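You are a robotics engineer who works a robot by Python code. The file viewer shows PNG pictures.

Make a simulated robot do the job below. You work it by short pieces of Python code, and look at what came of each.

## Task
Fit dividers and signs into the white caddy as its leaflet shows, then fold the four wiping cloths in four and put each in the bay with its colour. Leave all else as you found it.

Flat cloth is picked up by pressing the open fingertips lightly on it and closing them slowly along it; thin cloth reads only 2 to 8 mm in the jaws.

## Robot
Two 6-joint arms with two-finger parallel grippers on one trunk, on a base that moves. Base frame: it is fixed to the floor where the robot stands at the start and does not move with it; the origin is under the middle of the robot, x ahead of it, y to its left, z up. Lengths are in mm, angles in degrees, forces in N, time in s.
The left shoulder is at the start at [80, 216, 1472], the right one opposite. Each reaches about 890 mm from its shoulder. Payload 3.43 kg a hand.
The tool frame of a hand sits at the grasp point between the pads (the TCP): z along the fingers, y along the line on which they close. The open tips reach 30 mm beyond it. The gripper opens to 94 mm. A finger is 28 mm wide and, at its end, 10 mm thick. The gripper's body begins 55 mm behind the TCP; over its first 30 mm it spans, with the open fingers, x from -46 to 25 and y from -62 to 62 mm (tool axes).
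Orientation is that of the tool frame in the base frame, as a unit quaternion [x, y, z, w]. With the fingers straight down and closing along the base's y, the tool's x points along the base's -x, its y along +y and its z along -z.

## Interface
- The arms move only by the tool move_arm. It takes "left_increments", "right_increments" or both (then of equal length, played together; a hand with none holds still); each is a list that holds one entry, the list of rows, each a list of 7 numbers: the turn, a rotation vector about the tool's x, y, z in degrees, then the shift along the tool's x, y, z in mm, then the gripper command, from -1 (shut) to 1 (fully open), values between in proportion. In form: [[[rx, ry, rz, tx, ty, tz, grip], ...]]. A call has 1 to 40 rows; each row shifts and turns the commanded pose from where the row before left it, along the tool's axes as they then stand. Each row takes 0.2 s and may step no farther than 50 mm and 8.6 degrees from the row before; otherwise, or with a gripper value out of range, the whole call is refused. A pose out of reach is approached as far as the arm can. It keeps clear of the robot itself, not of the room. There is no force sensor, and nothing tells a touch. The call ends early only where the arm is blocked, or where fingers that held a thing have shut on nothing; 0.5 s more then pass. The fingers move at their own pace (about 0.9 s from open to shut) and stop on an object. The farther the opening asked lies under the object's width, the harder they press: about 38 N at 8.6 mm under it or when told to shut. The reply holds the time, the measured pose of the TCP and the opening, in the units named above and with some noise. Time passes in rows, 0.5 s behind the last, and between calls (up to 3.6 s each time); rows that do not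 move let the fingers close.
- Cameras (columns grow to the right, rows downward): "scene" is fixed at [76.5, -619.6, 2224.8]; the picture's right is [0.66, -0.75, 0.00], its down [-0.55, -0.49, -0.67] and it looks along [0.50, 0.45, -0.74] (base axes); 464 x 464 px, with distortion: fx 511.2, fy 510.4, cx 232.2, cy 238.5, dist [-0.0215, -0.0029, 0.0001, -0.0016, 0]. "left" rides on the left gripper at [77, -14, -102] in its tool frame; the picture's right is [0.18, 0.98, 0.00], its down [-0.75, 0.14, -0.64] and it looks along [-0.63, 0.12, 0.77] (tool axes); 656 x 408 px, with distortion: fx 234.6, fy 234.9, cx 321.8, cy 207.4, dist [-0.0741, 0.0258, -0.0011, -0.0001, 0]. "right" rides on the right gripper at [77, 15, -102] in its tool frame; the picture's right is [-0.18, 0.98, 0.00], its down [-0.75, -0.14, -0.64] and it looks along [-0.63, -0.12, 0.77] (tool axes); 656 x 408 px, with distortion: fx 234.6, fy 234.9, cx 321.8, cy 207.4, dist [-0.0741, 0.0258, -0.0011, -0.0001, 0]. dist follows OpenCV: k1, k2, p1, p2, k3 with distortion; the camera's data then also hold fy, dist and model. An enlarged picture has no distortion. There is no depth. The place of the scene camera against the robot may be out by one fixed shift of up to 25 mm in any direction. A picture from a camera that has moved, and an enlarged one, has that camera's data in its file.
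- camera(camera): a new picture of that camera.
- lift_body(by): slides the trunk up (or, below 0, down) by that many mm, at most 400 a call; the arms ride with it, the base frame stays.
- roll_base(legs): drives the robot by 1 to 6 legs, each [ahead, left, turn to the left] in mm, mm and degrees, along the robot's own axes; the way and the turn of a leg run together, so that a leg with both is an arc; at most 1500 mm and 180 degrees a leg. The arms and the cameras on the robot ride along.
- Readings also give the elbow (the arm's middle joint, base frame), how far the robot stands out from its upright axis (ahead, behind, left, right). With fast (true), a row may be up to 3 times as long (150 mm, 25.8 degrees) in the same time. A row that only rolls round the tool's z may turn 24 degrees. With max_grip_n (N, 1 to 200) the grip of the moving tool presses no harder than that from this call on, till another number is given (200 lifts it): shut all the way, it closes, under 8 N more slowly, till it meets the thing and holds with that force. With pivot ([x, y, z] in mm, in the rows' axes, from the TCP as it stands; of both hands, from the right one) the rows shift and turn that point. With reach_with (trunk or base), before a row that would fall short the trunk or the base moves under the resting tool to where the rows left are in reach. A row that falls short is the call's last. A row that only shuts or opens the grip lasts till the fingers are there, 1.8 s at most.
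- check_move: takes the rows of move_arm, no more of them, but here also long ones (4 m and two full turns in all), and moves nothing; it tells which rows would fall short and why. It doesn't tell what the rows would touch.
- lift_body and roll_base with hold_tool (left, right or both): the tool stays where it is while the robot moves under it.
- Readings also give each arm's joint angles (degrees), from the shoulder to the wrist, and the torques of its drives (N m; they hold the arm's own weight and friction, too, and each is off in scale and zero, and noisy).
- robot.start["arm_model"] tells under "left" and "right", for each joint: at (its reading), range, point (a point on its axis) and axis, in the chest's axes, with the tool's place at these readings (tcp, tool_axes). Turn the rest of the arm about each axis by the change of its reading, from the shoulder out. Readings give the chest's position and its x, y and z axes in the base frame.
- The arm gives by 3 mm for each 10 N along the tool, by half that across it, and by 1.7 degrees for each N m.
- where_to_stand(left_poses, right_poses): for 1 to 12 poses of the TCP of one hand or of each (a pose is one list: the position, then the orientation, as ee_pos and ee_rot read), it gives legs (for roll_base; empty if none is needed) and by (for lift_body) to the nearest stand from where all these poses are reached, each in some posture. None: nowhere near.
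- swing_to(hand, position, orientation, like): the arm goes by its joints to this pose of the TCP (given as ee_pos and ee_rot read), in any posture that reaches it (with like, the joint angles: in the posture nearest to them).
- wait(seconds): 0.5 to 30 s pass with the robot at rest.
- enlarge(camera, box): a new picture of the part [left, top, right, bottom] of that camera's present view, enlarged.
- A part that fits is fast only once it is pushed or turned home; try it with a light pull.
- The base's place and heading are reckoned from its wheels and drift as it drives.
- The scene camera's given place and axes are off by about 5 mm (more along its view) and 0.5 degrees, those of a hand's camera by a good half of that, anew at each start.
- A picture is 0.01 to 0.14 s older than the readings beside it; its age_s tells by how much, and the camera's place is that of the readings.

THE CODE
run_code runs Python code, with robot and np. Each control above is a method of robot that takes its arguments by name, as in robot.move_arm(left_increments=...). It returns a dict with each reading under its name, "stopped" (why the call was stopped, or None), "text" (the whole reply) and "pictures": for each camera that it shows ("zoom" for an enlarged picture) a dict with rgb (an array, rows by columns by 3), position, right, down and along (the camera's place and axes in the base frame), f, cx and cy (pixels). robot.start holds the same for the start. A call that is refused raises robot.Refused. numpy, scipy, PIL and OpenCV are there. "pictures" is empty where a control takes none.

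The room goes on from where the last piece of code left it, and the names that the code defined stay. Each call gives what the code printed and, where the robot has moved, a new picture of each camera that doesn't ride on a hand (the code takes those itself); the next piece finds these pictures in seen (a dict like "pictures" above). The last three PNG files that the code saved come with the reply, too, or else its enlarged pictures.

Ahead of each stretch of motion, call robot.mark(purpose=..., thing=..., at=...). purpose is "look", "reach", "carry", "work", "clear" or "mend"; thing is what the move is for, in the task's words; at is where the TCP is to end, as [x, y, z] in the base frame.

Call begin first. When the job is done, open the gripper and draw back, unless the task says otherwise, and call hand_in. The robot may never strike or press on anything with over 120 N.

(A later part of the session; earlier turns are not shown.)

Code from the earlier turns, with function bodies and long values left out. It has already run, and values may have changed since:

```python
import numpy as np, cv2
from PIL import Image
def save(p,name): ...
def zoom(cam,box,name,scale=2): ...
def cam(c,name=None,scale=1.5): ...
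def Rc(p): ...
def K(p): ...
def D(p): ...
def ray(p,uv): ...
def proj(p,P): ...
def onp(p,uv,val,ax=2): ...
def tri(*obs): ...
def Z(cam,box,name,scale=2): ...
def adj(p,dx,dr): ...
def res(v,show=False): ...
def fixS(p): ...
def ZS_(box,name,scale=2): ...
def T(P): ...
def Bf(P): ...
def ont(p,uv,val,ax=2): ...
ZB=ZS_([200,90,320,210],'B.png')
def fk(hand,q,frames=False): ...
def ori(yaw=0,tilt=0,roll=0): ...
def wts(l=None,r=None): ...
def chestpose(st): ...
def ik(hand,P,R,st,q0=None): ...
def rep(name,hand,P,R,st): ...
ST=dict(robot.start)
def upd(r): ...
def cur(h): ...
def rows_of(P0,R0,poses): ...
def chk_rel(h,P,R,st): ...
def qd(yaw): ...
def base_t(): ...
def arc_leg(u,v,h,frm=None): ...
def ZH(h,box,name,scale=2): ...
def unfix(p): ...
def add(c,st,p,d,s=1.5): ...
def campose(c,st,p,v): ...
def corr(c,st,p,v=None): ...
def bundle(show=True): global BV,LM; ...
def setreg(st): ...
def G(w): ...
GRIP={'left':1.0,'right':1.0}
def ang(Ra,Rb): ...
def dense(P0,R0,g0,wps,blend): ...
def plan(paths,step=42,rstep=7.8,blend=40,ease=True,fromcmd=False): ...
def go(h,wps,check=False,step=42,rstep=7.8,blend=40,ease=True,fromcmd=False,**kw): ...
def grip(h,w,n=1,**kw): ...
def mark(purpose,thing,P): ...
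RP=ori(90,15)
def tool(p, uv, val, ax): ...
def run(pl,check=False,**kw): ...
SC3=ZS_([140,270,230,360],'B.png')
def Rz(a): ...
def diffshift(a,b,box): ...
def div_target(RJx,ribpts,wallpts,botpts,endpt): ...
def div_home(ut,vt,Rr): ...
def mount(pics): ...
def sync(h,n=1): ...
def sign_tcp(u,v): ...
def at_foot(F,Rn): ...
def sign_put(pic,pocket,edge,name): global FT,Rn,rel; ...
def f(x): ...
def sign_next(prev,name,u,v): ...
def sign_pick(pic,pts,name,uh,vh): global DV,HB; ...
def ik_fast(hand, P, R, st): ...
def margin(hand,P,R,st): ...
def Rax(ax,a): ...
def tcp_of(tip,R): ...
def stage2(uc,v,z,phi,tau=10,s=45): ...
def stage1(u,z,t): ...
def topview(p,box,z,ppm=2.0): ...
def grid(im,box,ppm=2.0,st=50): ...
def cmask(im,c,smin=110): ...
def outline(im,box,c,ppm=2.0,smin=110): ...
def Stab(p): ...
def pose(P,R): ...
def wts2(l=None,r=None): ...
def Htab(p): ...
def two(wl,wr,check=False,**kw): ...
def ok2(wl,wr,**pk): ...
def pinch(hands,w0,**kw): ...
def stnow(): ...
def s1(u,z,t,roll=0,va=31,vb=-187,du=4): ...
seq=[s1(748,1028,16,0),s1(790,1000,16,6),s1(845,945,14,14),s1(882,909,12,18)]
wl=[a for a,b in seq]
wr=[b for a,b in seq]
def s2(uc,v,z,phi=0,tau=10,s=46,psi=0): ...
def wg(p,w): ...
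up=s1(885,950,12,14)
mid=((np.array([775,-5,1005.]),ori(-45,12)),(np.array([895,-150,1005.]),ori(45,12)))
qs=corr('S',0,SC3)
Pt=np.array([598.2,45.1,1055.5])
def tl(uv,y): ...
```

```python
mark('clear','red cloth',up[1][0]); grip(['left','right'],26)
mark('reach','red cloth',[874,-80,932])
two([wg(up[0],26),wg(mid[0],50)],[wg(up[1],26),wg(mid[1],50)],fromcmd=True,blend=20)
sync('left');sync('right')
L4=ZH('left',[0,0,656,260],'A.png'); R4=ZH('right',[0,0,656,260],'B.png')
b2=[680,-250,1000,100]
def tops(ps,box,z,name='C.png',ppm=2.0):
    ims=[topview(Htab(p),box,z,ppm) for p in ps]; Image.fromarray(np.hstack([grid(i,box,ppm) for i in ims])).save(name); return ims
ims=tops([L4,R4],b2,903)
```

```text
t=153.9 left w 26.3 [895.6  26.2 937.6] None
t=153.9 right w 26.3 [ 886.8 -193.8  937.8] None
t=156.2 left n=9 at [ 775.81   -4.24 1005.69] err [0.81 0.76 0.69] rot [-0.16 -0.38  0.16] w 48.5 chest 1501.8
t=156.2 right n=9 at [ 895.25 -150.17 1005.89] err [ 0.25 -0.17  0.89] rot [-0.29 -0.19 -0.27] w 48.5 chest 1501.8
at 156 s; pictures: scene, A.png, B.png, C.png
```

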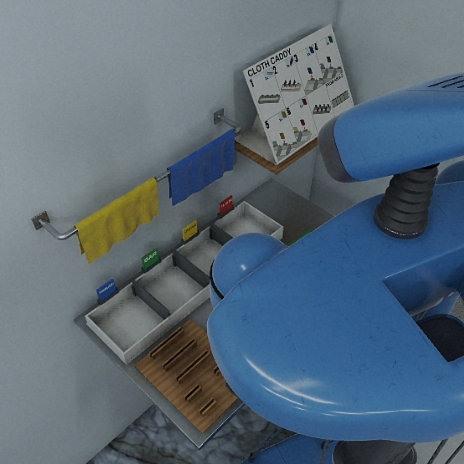

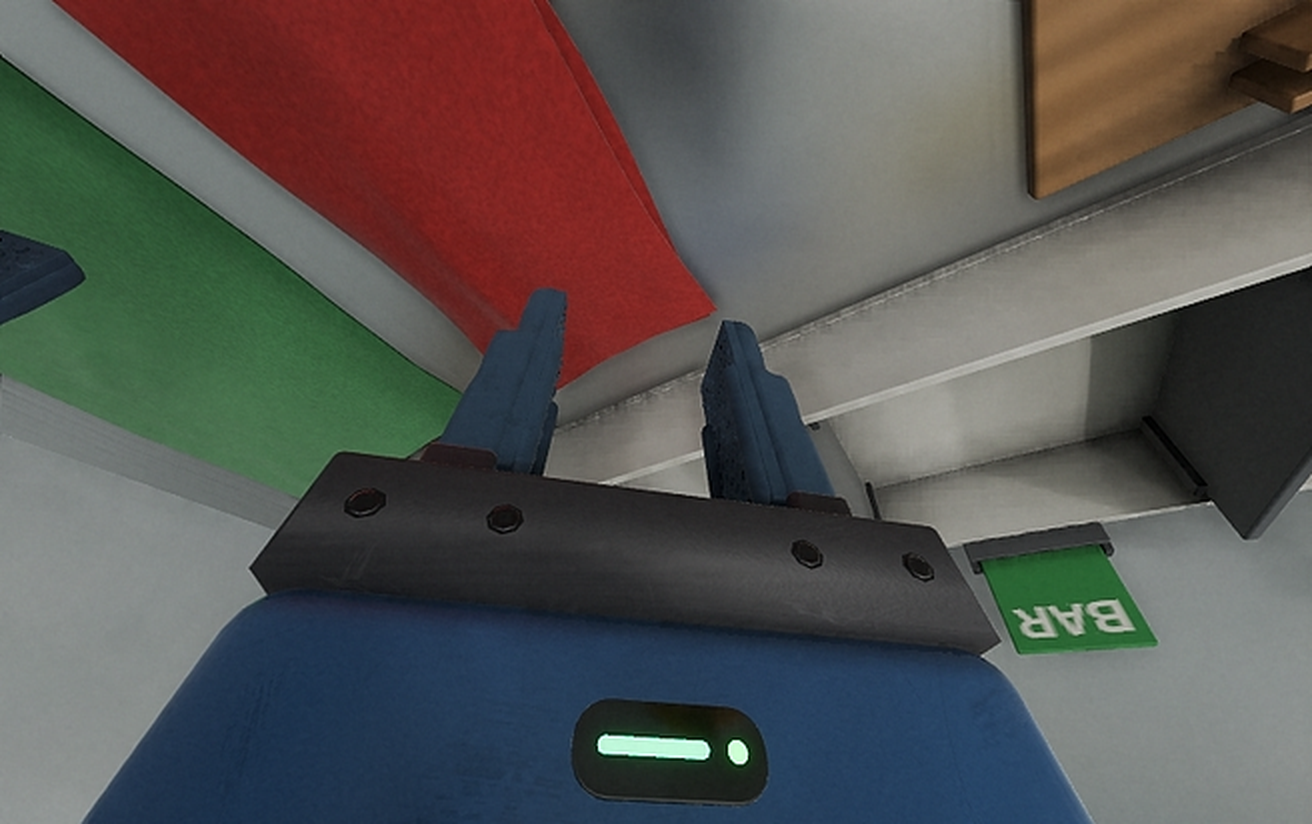

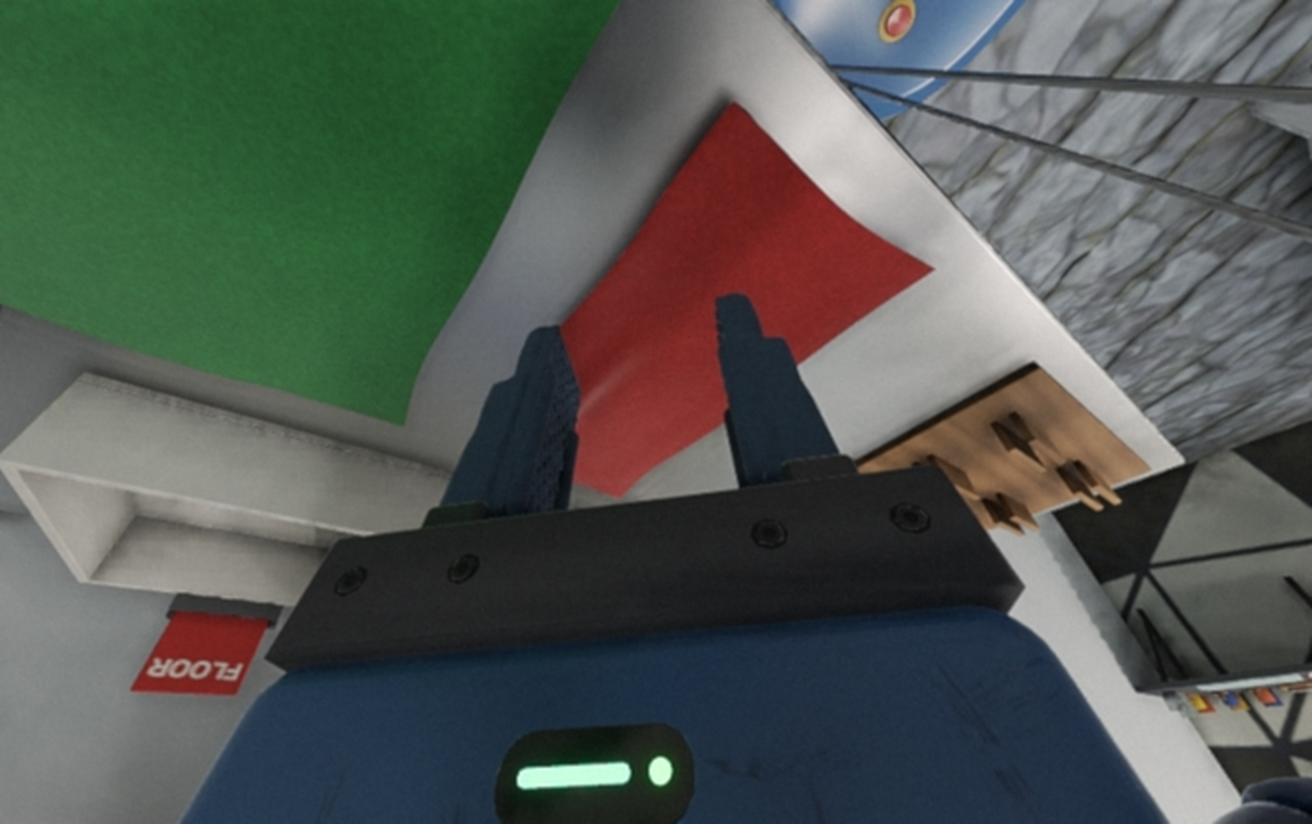

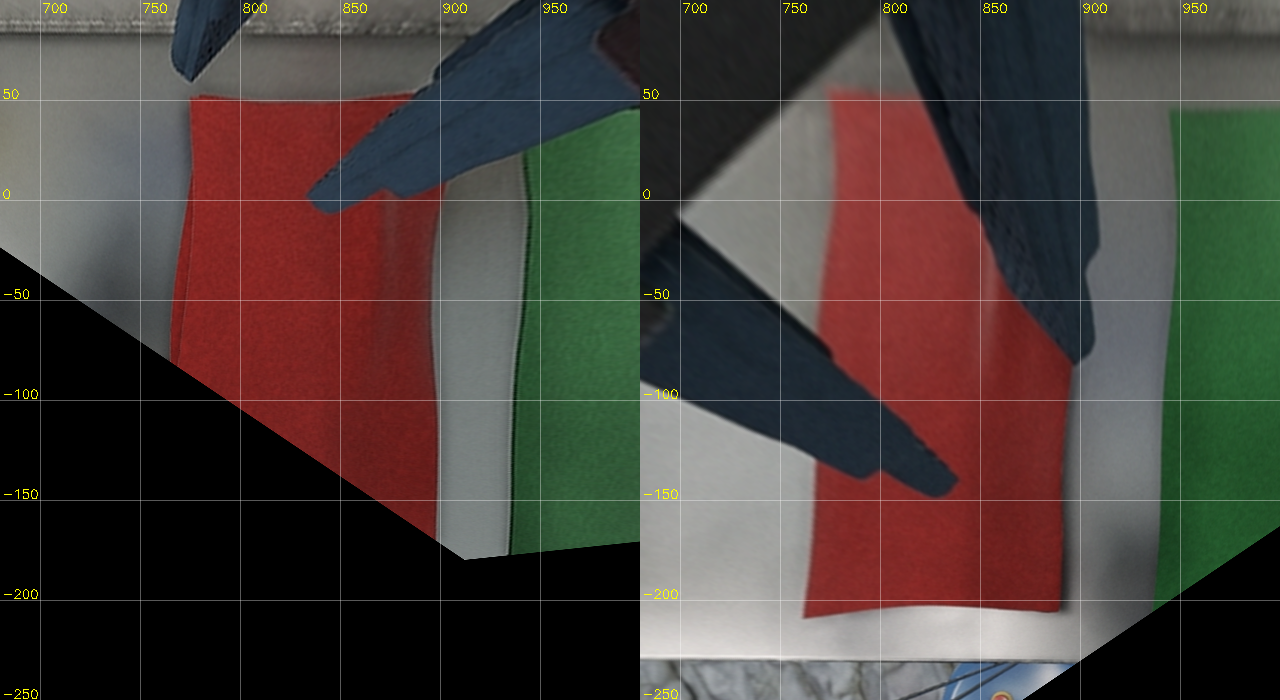

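```python
def s2c(z,phi=0,uc=830,v=-77.5,psi=-2.5): return s2(uc,v,z,phi,4,49,psi)
a=s2c(945); b=s2c(909)
pre=s2(830,-77.5,965,0,8,66,-14)
wl=[wg(pre[0],50),wg(a[0],50),wg(b[0],50)]; wr=[wg(pre[1],50),wg(a[1],50),wg(b[1],50)]
assert ok2(wl,wr,step=30,blend=15); two(wl,wr,step=30,blend=15)
sync('left');sync('right')
c=s2c(900.8); two([c[0]],[c[1]],step=4)
ZH('left',[160,0,500,240],'C.png')
mark('work','red cloth',c[1][0])
def pinch(hands,w0,stp=7,**kw):
    ws=list(np.arange(w0-stp,7,-stp))+[0]
    rows=[[0,0,0,0,0,0.02*(-1)**i,G(w)] for i,w in enumerate(ws)]
    r=upd(robot.move_arm(**{h+'_increments':[rows] for h in hands},**kw))
    for h in hands: GRIP[h]=-1.0; print(f"t={ST['clock']}",h,'w',ST[h+'_width'],cur(h)[0],r['stopped'])
pinch(['left','right'],50,max_grip_n=25)
ZH('left',[160,0,500,240],'A.png'); ZH('right',[160,0,500,240],'B.png');
```

```text
12 every row is in reach
t=159.0 left n=12 at [779.59 -74.14 938.29] err [ 0.63  1.13 -0.63] rot [ 0.08  0.44 -0.22] w 48.5 chest 1501.9
t=159.0 right n=12 at [881.1  -79.31 938.39] err [ 0.06  0.42 -0.53] rot [ 0.27  0.02 -0.  ] w 48.5 chest 1501.9
t=159.9 left n=3 at [778.74 -75.19 932.99] err [-0.21  0.08  2.27] rot [-0.15 -0.13 -0.11] w 48.5 chest 1502.0
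t=159.9 right n=3 at [881.84 -79.97 932.59] err [ 0.79 -0.25  1.87] rot [ 0.04 -0.33  0.  ] w 48.5 chest 1502.0
t=163.5 left w 4.4 [779.1 -75.6 933.1] None
t=163.5 right w 9.6 [881.2 -80.1 932.6] None
at 164 s; pictures: scene, C.png, A.png, B.png
```

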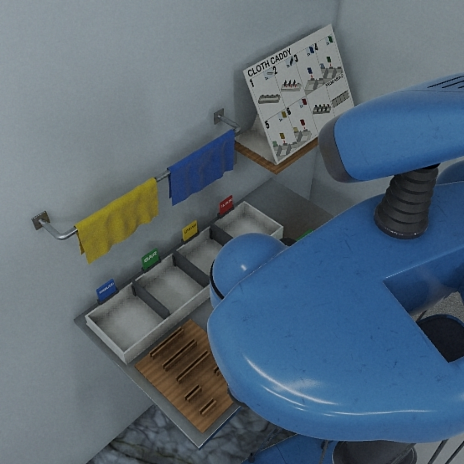

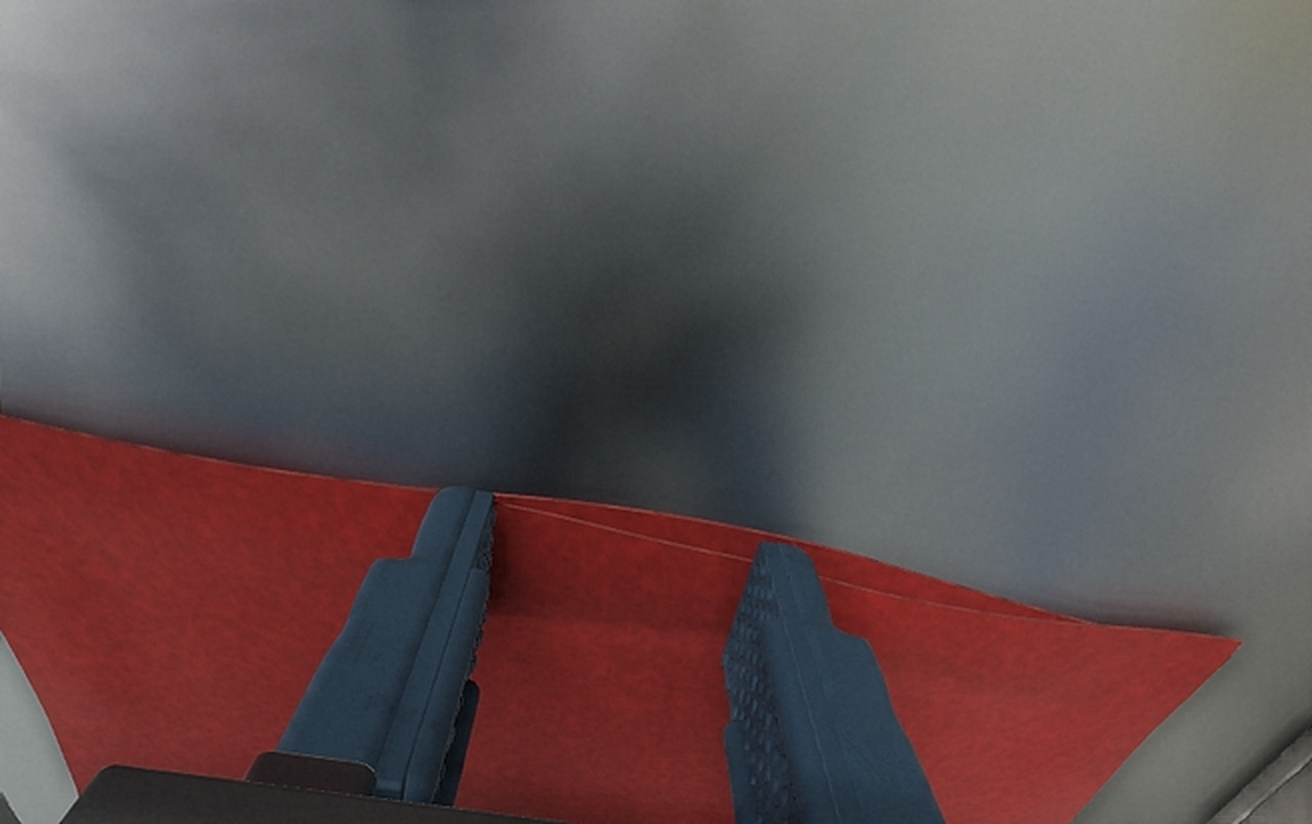

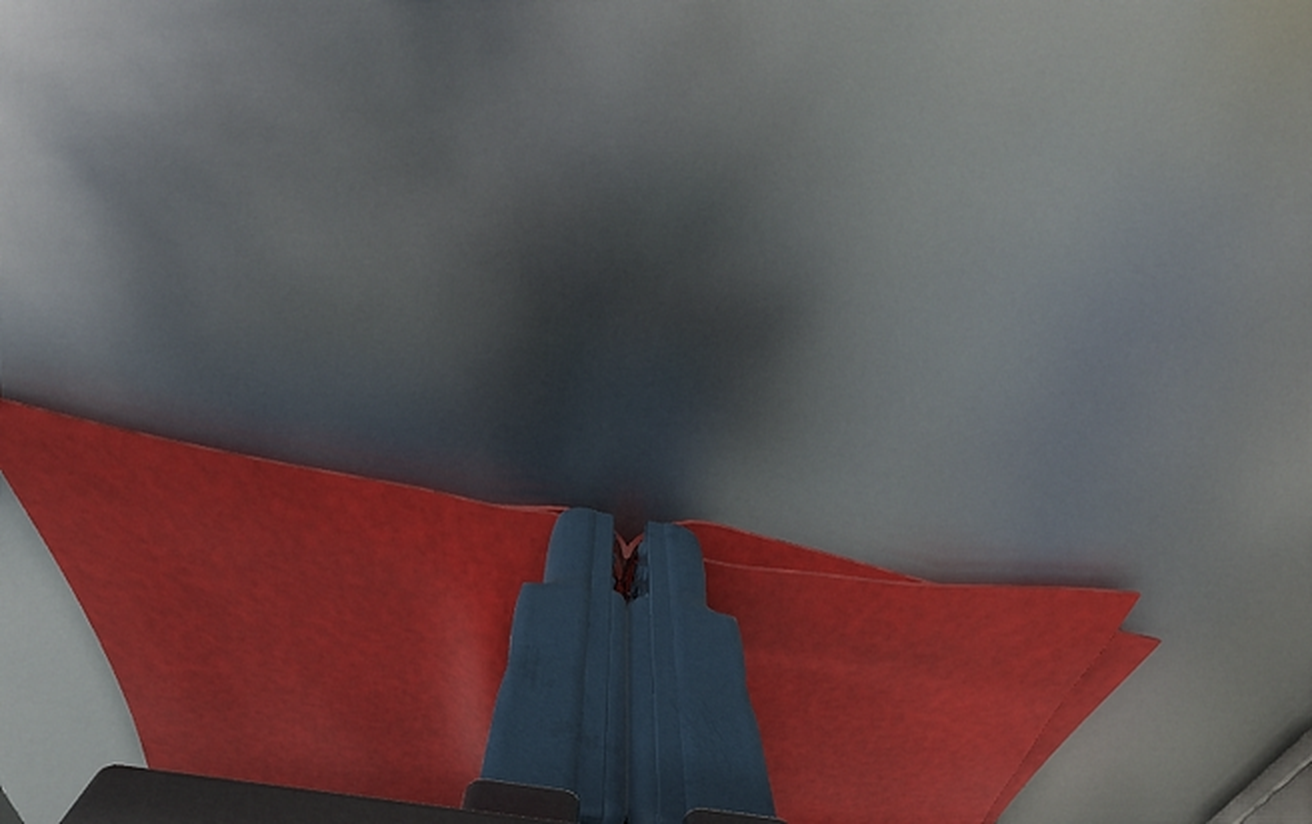

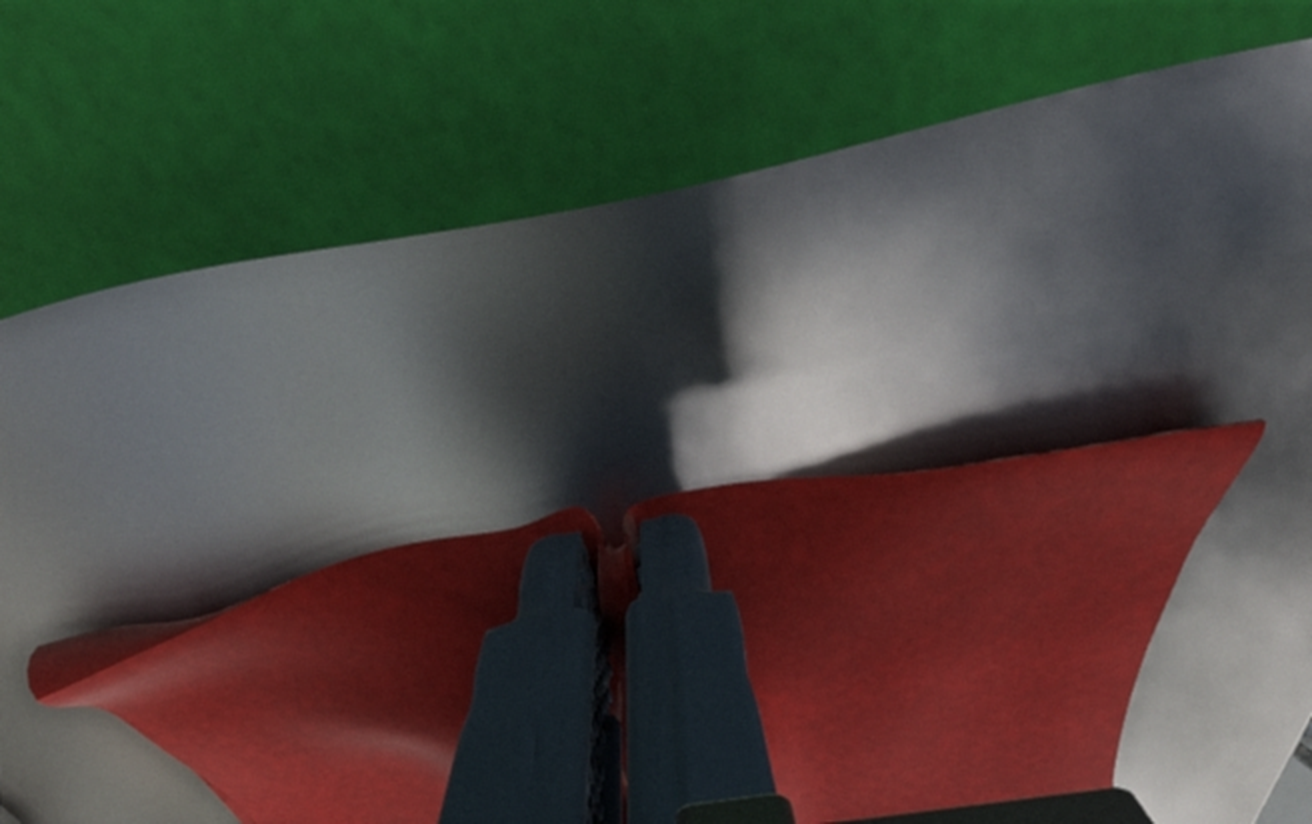

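```python
def mg(pp,zc=None):
    st=(*base_t(),zc or ST['chest position'][2]); return round(min(margin('left',*pp[0],st),margin('right',*pp[1],st)))
def s2b(uc,v,z,phi,psi=0): return s2(uc,v,z,phi,4,49,psi)
keys=[(850,-60,1045,20),(960,0,1090,35),(1009,120,1090,40),(1009,230,1090,45),(1009,230,1030,42),(1009,175,965,25),(1009,122,915,12)]
for zc in (1502,1460,1420,1400,1380,1360): print(zc,[mg(s2b(*k),zc) for k in keys])
seq=[s2c(940,3),s2b(850,-60,1045,20,-1.5)]
wl=[a for a,b in seq]; wr=[b for a,b in seq]
assert ok2(wl,wr,step=22,fromcmd=True); two(wl,wr,step=22,fromcmd=True)
ZH('left',[130,0,530,240],'A.png'); ZH('right',[130,0,530,240],'B.png');
```

```text
1502 [10, 18, 34, 17, 4, -3, -99]
1460 [2, 12, 28, 25, 13, 7, 0]
1420 [-5, 7, 23, 31, 20, 15, 9]
1400 [-9, 4, 21, 33, 24, 18, 13]
1380 [-12, 1, 18, 34, 27, 22, 17]
1360 [-16, -1, 16, 32, 29, 25, 20]
8 every row is in reach
t=165.6 left n=8 at [ 798.17  -69.46 1073.09] err [-0.49 -0.56 -0.03] rot [-0.   -0.11  0.07] w 4.4 chest 1501.8
t=165.6 right n=8 at [ 901.86  -72.31 1073.79] err [ 1.06 -0.74  0.67] rot [-0.2  -0.08  0.08] w 9.6 chest 1501.8
at 166 s; pictures: scene, A.png, B.png
```

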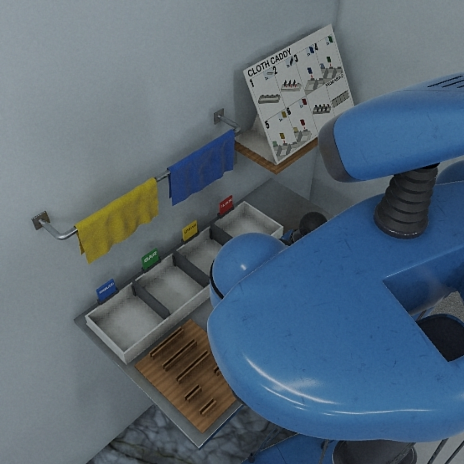

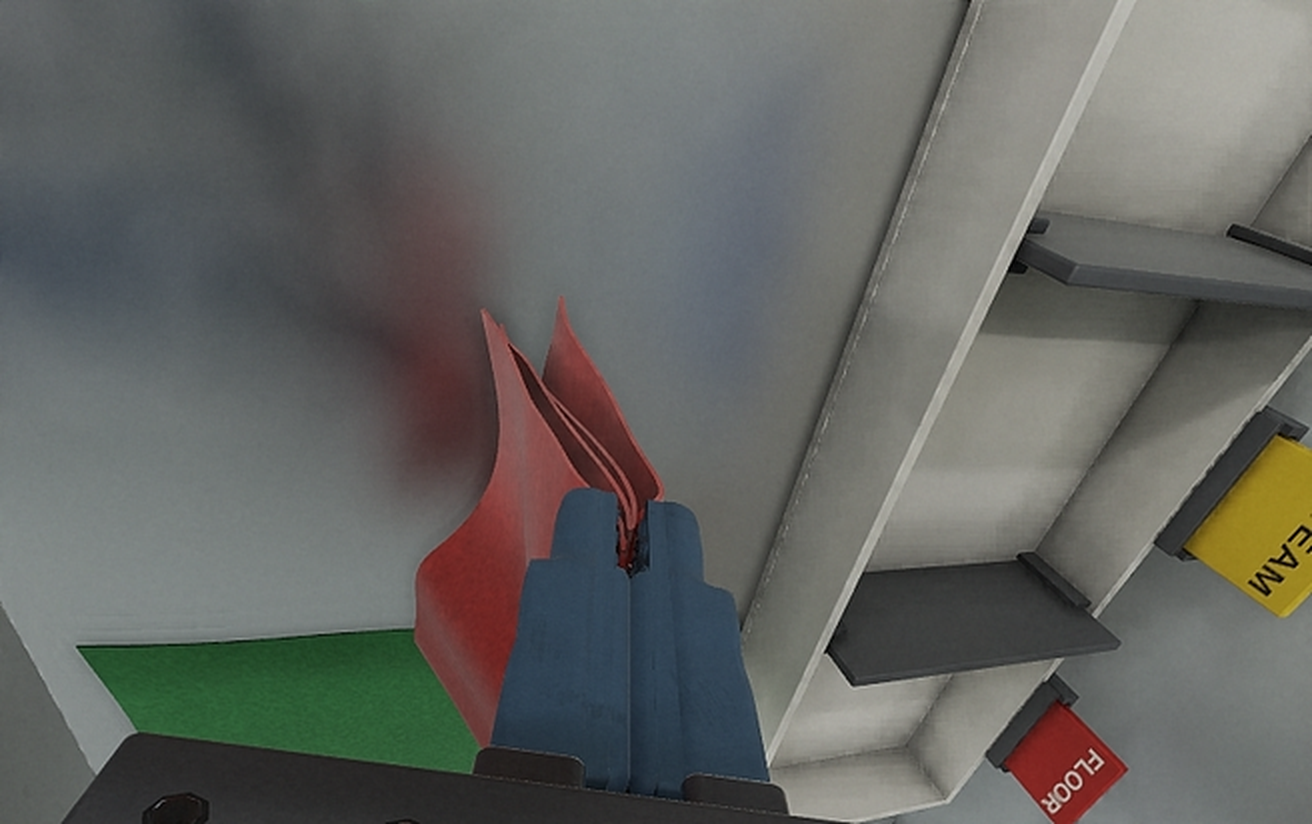

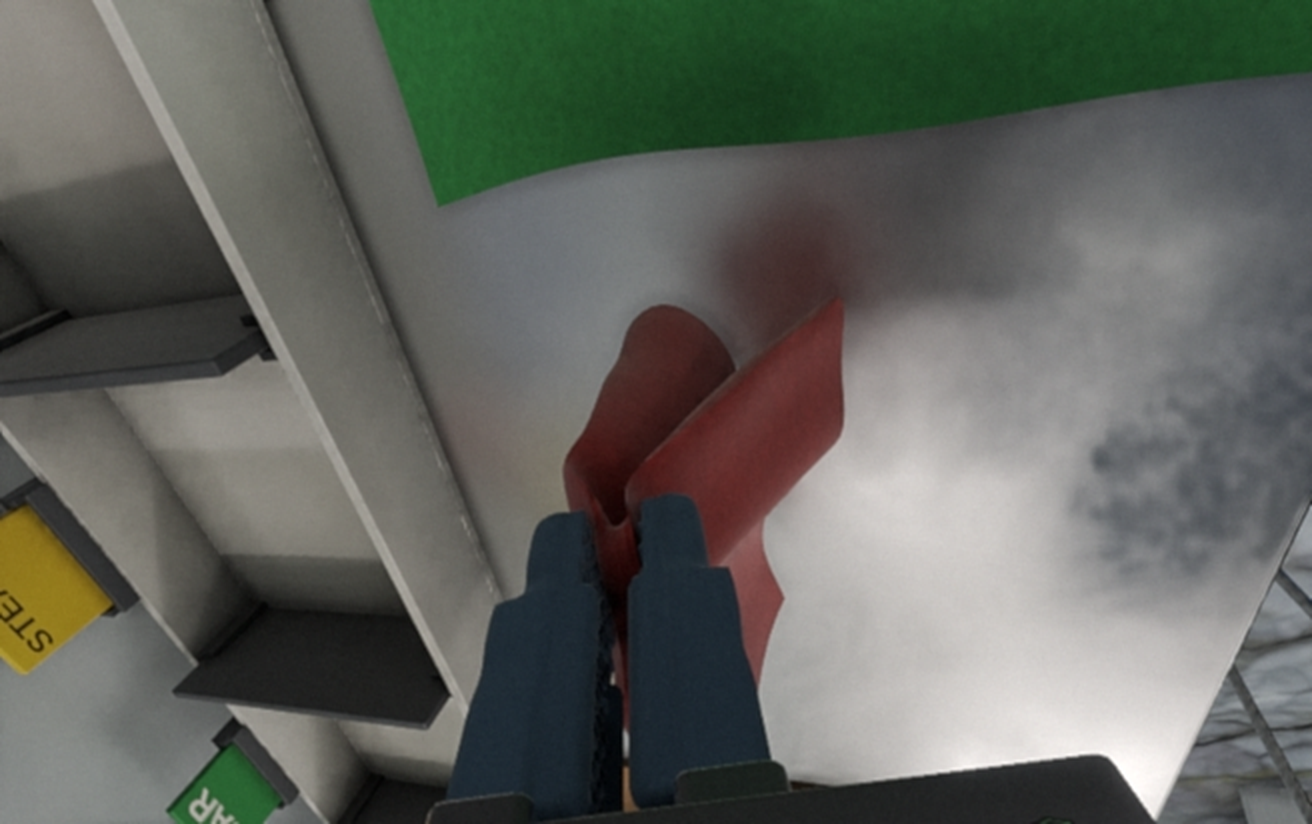

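```python
seq=[s2b(960,0,1092,35),s2b(1009,110,1095,42),s2b(1009,215,1090,45)]
wl=[a for a,b in seq]; wr=[b for a,b in seq]
for a,b in seq: print([ (x[0]-205*x[1][:,2]).round() for x in (a,b)], mg((a,b)))
assert ok2(wl,wr,step=34,fromcmd=True)
mark('carry','red cloth',s2b(1009,120,915,12)[1][0]); two(wl,wr,step=34,fromcmd=True)
sync('left');sync('right')
L5=ZH('left',[130,0,530,240],'A.png'); R5=ZH('right',[130,0,530,240],'B.png');
```

```text
[array([ 895., -134., 1284.]), array([1025., -134., 1284.])] 18
[array([ 944.,  -47., 1269.]), array([1074.,  -47., 1269.])] 33
[array([ 944.,   49., 1256.]), array([1074.,   49., 1256.])] 22
12 every row is in reach
!! stopped in row 11 (right hand): the arm was blocked; the commanded pose is now the measured one {'stopped in row 11 (right hand)': 'the arm was blocked; the commanded pose is now the measured one'}
t=169.8 left n=12 at [ 957.29  116.97 1117.39] err [ -0.62 -76.87   6.23] rot [-1.92 -0.04  0.14] w 4.1 chest 1501.9
t=169.8 right n=12 at [1060.25  116.68 1117.79] err [  0.15 -77.16   6.63] rot [-1.98 -0.54 -0.14] w 8.5 chest 1501.9
at 171 s; pictures: scene, A.png, B.png
```

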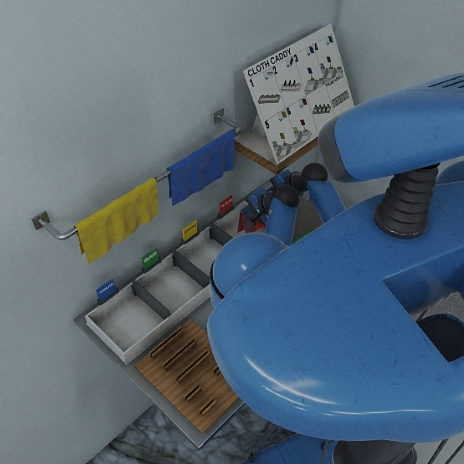

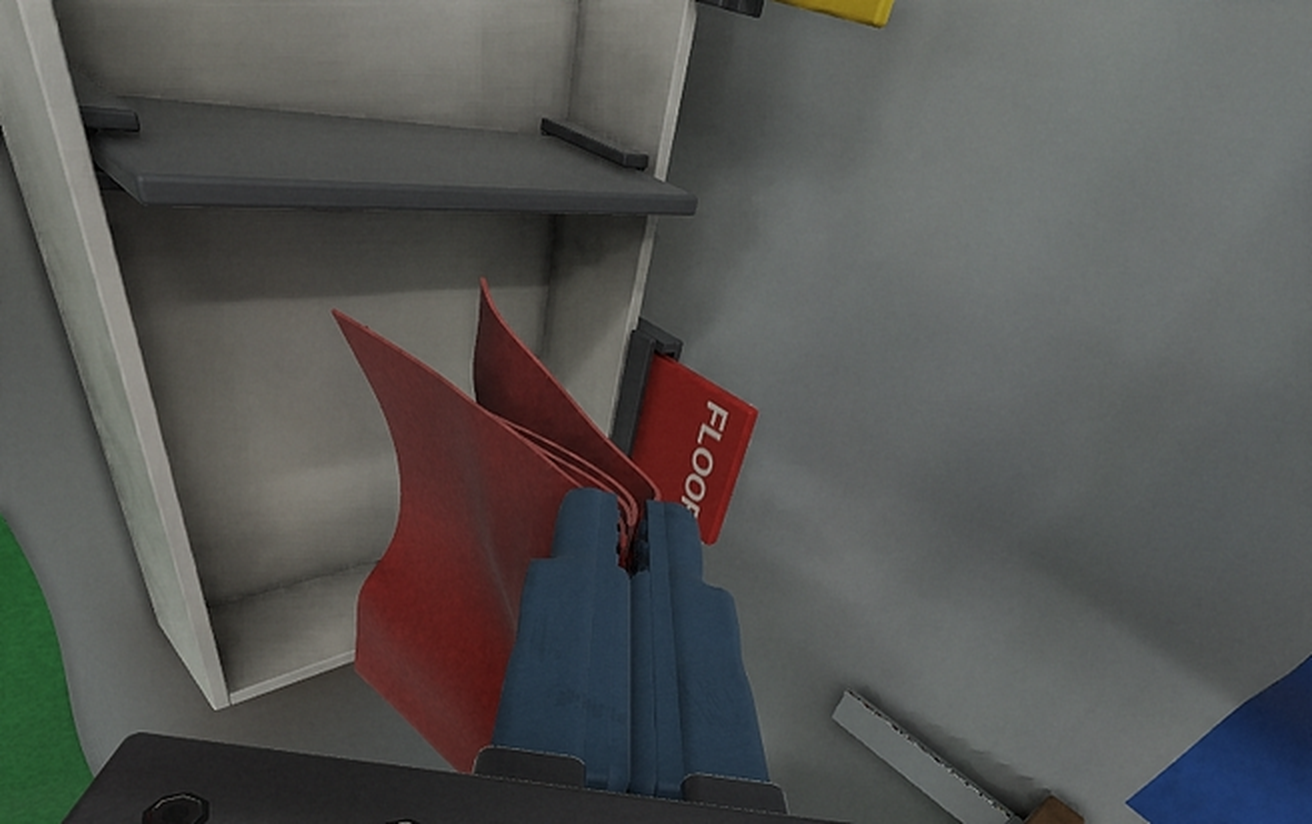

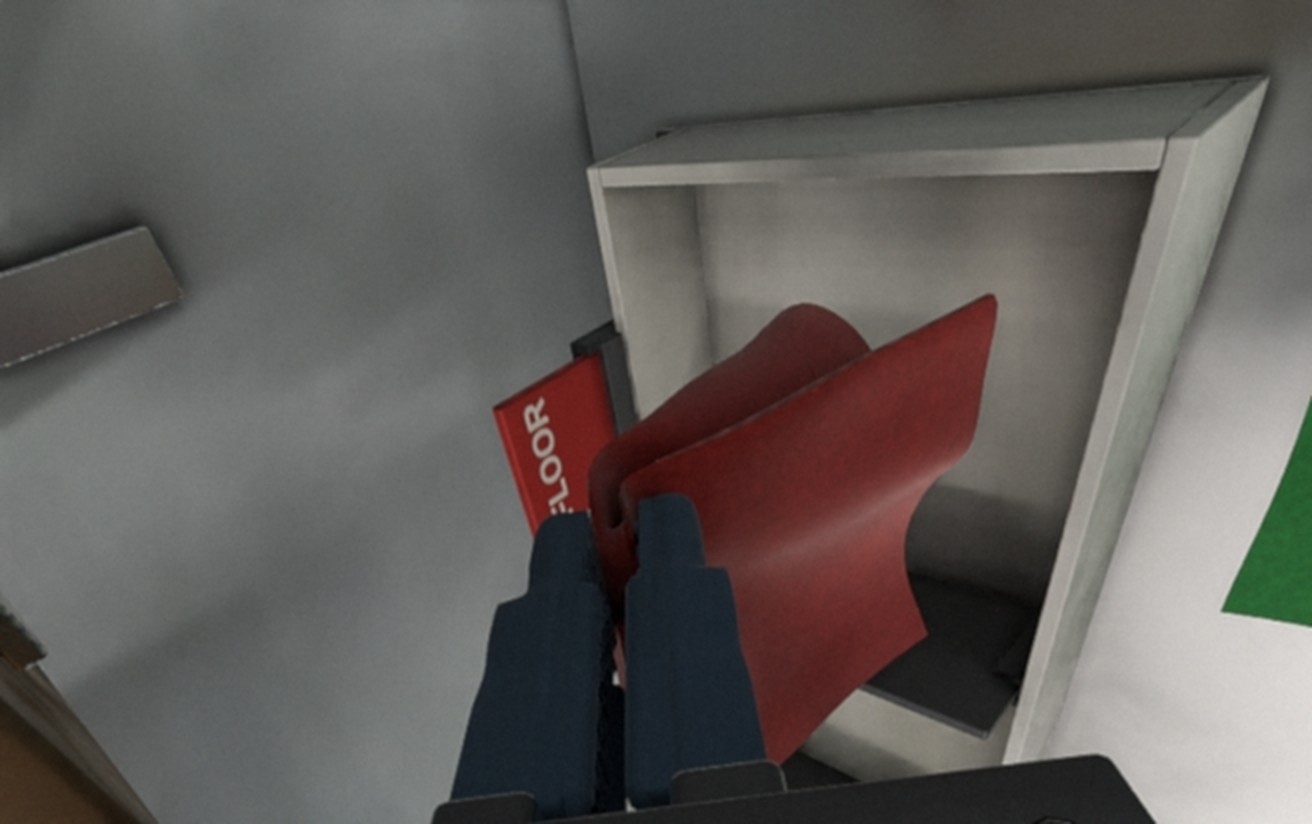

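```python
ZB2=ZS_([200,90,320,210],'A.png')
print('leaflet shift',diffshift(ZB,ZB2,(450,50,850,500)))
R6=ZH('right',[0,130,330,408],'B.png'); L6=ZH('left',[380,130,656,408],'C.png')
print(cur('right')[0],Htab(R6)['position'],ST['right_joint torques'],ST['robot x, y, heading'])
```

```text
leaflet shift [-0.1  0.2]
[1059.9  117.6 1116.6] [1142.5   42.  1175.4] [0.0, 17.86, -0.01, 8.11, 0.15, 0.81, 0.0] [639.7, -496.3, 65.4]
at 173 s; pictures: A.png, B.png, C.png
```

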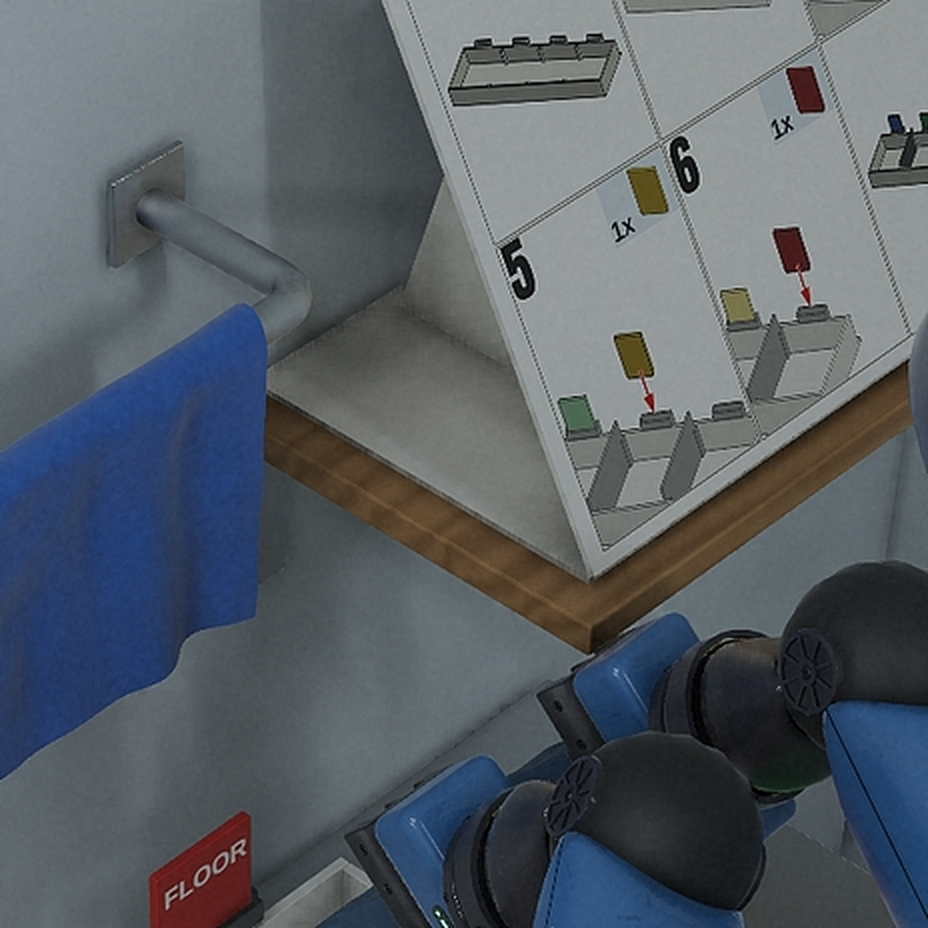

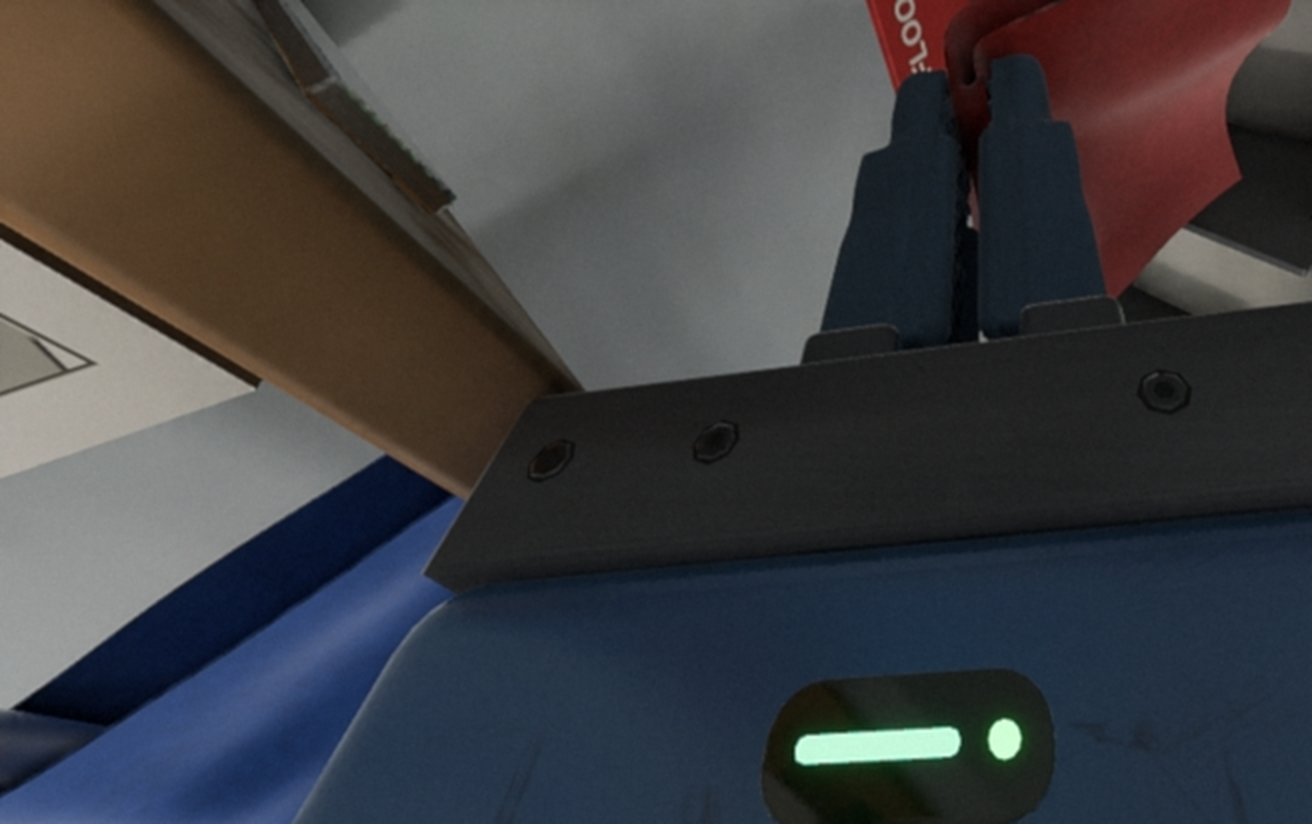

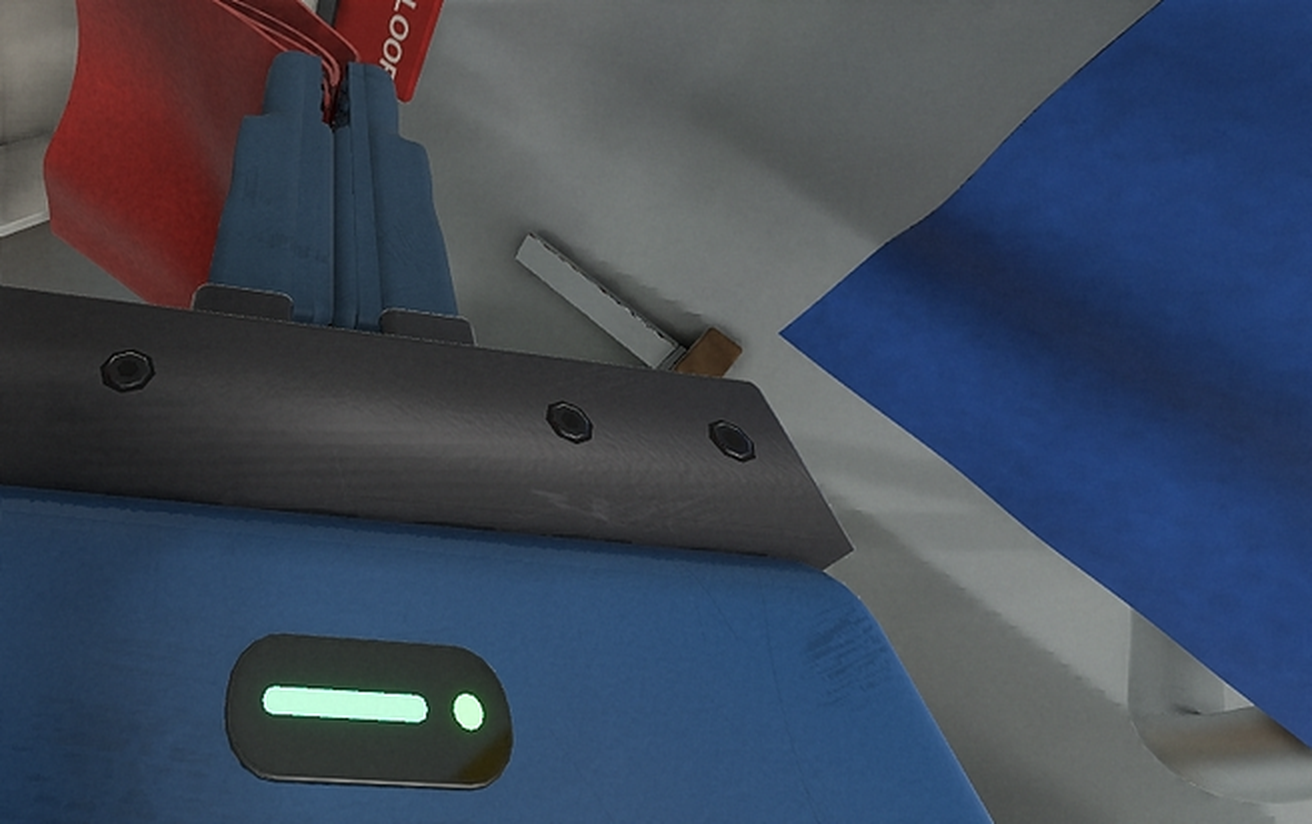

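```python
def rayplane(p,uv,q,a,b):
    o,d=ray(p,uv); o2,da=ray(q,a); _,db=ray(q,b); n=np.cross(da,db); return o+d*np.dot(n,o2-o)/np.dot(n,d)
qs=corr('S',0,ZB2); qr=Htab(R6); ql=Htab(L6)
print('front top',rayplane(qs,(590,625),qr,(0,215),(468,495)),'front bottom',rayplane(qs,(590,654),qr,(155,0),(565,390)))
print('back',onp(ql,(743,346),326,1),onp(ql,(712,326),326,1))
print('blue hem corner',tri((ql,(778,333)),(qs,(255,617))))
print('bracket',tri((Htab(L5),(848,690)),(Htab(R5),(183,293))))
# hanging shape
qL=Htab(L5); qR=Htab(R5); Pl,Rl=cur('left'); Pr,Rr=cur('right'); print('tips',Pl+30*Rl[:,2],Pr+30*Rr[:,2])
print('front-left hem',tri((qL,(333,310)),(qR,(927,634))),'front-right',tri((qL,(357,668)),(qR,(994,294))),tri((qL,(357,600)),(qR,(970,450))))
print('rear-left',onp(qL,(483,278),945,0),'rear-right',onp(qR,(805,303),1068,0))
```

```text
front top [1077.6  117.6 1198.6] front bottom [1077.3  116.1 1184.6]
back [1077.5  326.  1197.7] [1078.7  326.  1183.4]
blue hem corner (array([ 993. ,  221.9, 1193.6]), [0.1, 0.1])
bracket (array([1099.5,  324.6, 1089.7]), [0.1, 0.1])
tips [ 959.9  137.3 1095.8] [1058.1  138.  1094.7]
front-left hem (array([953. , 129.7, 974.2]), [5.8, 5.8]) front-right (array([1073.3,  120.7,  985. ]), [7.4, 7.4]) (array([1036.3,  119.3,  991.6]), [7.9, 7.9])
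rear-left [945.  178.4 981.7] rear-right [1068.   167.2  980.8]
at 173 s; pictures: none, as the robot has not moved
```

```python
def boxpts(x,y,z,n=4):
    g=np.array(np.meshgrid(np.linspace(*x,n),np.linspace(*y,n*2),np.linspace(*z,n))).reshape(3,-1).T; return np.c_[g,np.zeros(len(g))]
def handpts(h,w):
    sy=15 if h=='right' else -15; bw=max(52,w/2+17)
    a=[boxpts((-14,14),(-w/2-10,-w/2),(0,30),3),boxpts((-14,14),(w/2,w/2+10),(0,30),3),boxpts((-14,14),(-w/2-17,-w/2),(-55,0),3),boxpts((-14,14),(w/2,w/2+17),(-55,0),3),
       boxpts((-23,25),(-bw,bw),(-105,-55),5),boxpts((-46,-22),(-15,15),(-97,-60),3)]
    t=np.linspace(0,2*np.pi,16,endpoint=False)
    for z,r_ in((-105,40),(-120,41),(-135,40),(-155,33)): a.append(np.c_[r_*np.cos(t),r_*np.sin(t),np.full(16,z),np.zeros(16)])
    a.append(np.array([[0,0,-205,46],[86,sy*1.1,-113,25],[60,sy*.7,-128,8],[0,0,-175,34]]))
    return np.vstack(a)
OBST={'table':(398,1300,-231,330,870,900),'wall':(-500,1700,322,400,0,2500),'shelf':(1077,1450,116,330,1180,1199),'leaflet':(1085,1440,128,330,1199,1520),
 'bracket':(1078,1102,318,330,1088,1184),'rail':(410,1042,230,246,1306,1322),'railL':(408,426,230,330,1305,1323),'railR':(1026,1044,230,330,1305,1323),
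 'front':(415,1099,85,92,900,960),'back':(415,1099,262,269,900,960),'endL':(414,420,85,269,900,960),'endR':(1093,1099,85,269,900,960),'floor':(415,1099,85,269,900,906),
 'rack':(427,648,-212,70,900,931),'ycloth':(455,705,220,252,1188,1326),'bcloth':(745,1005,218,252,1186,1326)}
for i,u in enumerate((588.3,756.5,924.7)): OBST[f'div{i+1}']=(u-3.5,u+3.5,91,263,900,982)
for i,u in enumerate((504,672.2,840.4,1008.5)): OBST[f'sign{i+1}']=(u-31,u+31,268,280,960,1025)
def clear(h,P,R,w,st):
    hp=handpts(h,w); X=hp[:,:3]@R.T+P; rad=hp[:,3]
    o=ik_fast(h,P,R,st)
    if o is not None:
        wr_=P-205*R[:,2]; t=np.linspace(0,1,8)[:,None]; X=np.vstack([X,wr_+t*(o[1]-wr_)]); rad=np.r_[rad,np.linspace(42,62,8)]
    out={}
    for k,b in OBST.items():
        lo=np.array(b[0::2]);hi=np.array(b[1::2]); d=np.maximum(lo-X,X-hi); dist=np.linalg.norm(np.maximum(d,0),axis=1)+np.minimum(d.max(1),0)-rad; out[k]=dist.min()
    return out,X,rad
def audit(wl,wr,zc=None,start=None,thr=15,w=None,**pk):
    st=(*base_t(),zc or ST['chest position'][2]); res={}; mm=99; hh=999
    D_={}
    for h,wp in(('left',wl),('right',wr)):
        P0,R0=(start[0 if h=='left' else 1][:2] if start else cur(h)); P,R,g=dense(P0,R0,GRIP[h],wp,pk.get('blend',40)); D_[h]=(P,R.as_matrix(),g)
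    for i in range(0,len(D_['left'][0]),6):
        XX=[]
        for h in D_:
            P,R,g=(x[i] for x in D_[h]); c,X,rad=clear(h,P,R,max((g+1)*47,6),st); XX.append((X,rad)); mm=min(mm,margin(h,P,R,st))
            for k,v in c.items():
                if v<res.get((h,k),(thr,))[0]: res[(h,k)]=(round(v),round(i/60,1))
        hh=min(hh,(np.linalg.norm(XX[0][0][:,None]-XX[1][0][None],axis=2)-XX[0][1][:,None]-XX[1][1][None]).min())
    print('joint margin',round(mm),'hand gap',round(hh),res); return res
def sp(seq): return [a for a,b in seq],[b for a,b in seq]
audit(*sp([s2b(1008,130,1088,45),s2b(1008,133,1088,55)]))
lay4=[s2b(1008,243,1034,55),s2b(1008,215,1000,48),s2b(1008,165,950,32),s2b(1008,121,916,15)]
for zc in (1447,1430,1410): audit(*sp(lay4),zc=zc,start=s2b(1008,133,1034,55))
```

```text
joint margin 37 hand gap 18 {('right', 'shelf'): (-3, 0.0), ('right', 'leaflet'): (12, 0.0)}
joint margin 7 hand gap 19 {('left', 'div3'): (13, 4.0), ('left', 'front'): (2, 4.0), ('left', 'floor'): (6, 4.0), ('right', 'front'): (2, 4.0), ('right', 'floor'): (6, 4.0), ('left', 'table'): (12, 4.0), ('right', 'table'): (12, 4.0)}
joint margin 10 hand gap 19 {('left', 'div3'): (13, 4.0), ('left', 'front'): (2, 4.0), ('left', 'floor'): (6, 4.0), ('right', 'front'): (2, 4.0), ('right', 'floor'): (6, 4.0), ('left', 'table'): (12, 4.0), ('right', 'table'): (12, 4.0)}
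joint margin 15 hand gap 19 {('left', 'div3'): (13, 4.0), ('left', 'front'): (2, 4.0), ('left', 'floor'): (6, 4.0), ('right', 'front'): (2, 4.0), ('right', 'floor'): (6, 4.0), ('left', 'table'): (12, 4.0), ('right', 'table'): (12, 4.0)}
at 173 s; pictures: none, as the robot has not moved
```

```python
mark('mend','red cloth',s2b(1008,243,1034,55)[1][0])
wl,wr=sp([s2b(1008,128,1090,45),s2b(1008,131,1090,55)]); assert ok2(wl,wr,step=20,rstep=5); two(wl,wr,step=20,rstep=5)
r=upd(robot.lift_body(by=-56)); sync('left');sync('right'); print(cur('left')[0],cur('right')[0],ST['chest position'])
wl,wr=sp([s2b(1008,243,1033,55)]); audit(wl,wr); assert ok2(wl,wr,step=20)
mark('carry','red cloth',s2b(1008,125,916,10)[1][0]); two(wl,wr,step=20)
sync('left');sync('right')
L5=ZH('left',[130,0,530,240],'A.png'); R5=ZH('right',[130,0,530,240],'B.png');
```

```text
4 every row is in reach
t=173.8 left n=4 at [ 957.24  108.35 1104.89] err [ 0.34  1.87 -2.27] rot [-0.48  0.35  0.1 ] w 4.1 chest 1501.8
t=173.8 right n=4 at [1060.36  106.87 1106.59] err [ 1.27  0.38 -0.57] rot [-0.5   0.04 -0.06] w 8.5 chest 1501.8
[ 957.5  107.5 1050.6] [1059.5  107.  1051.5] [642.6, -496.8, 1446.0]
joint margin 15 hand gap 18 {}
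7 every row is in reach
t=177.7 left n=7 at [ 956.23  218.95 1049.19] err [-0.68  0.46 -0.97] rot [-0.17 -0.01  0.04] w 4.1 chest 1446.0
t=177.7 right n=7 at [1059.19  218.56 1049.69] err [ 0.1   0.08 -0.47] rot [0.01 0.11 0.08] w 8.5 chest 1446.0
at 179 s; pictures: scene, A.png, B.png
```

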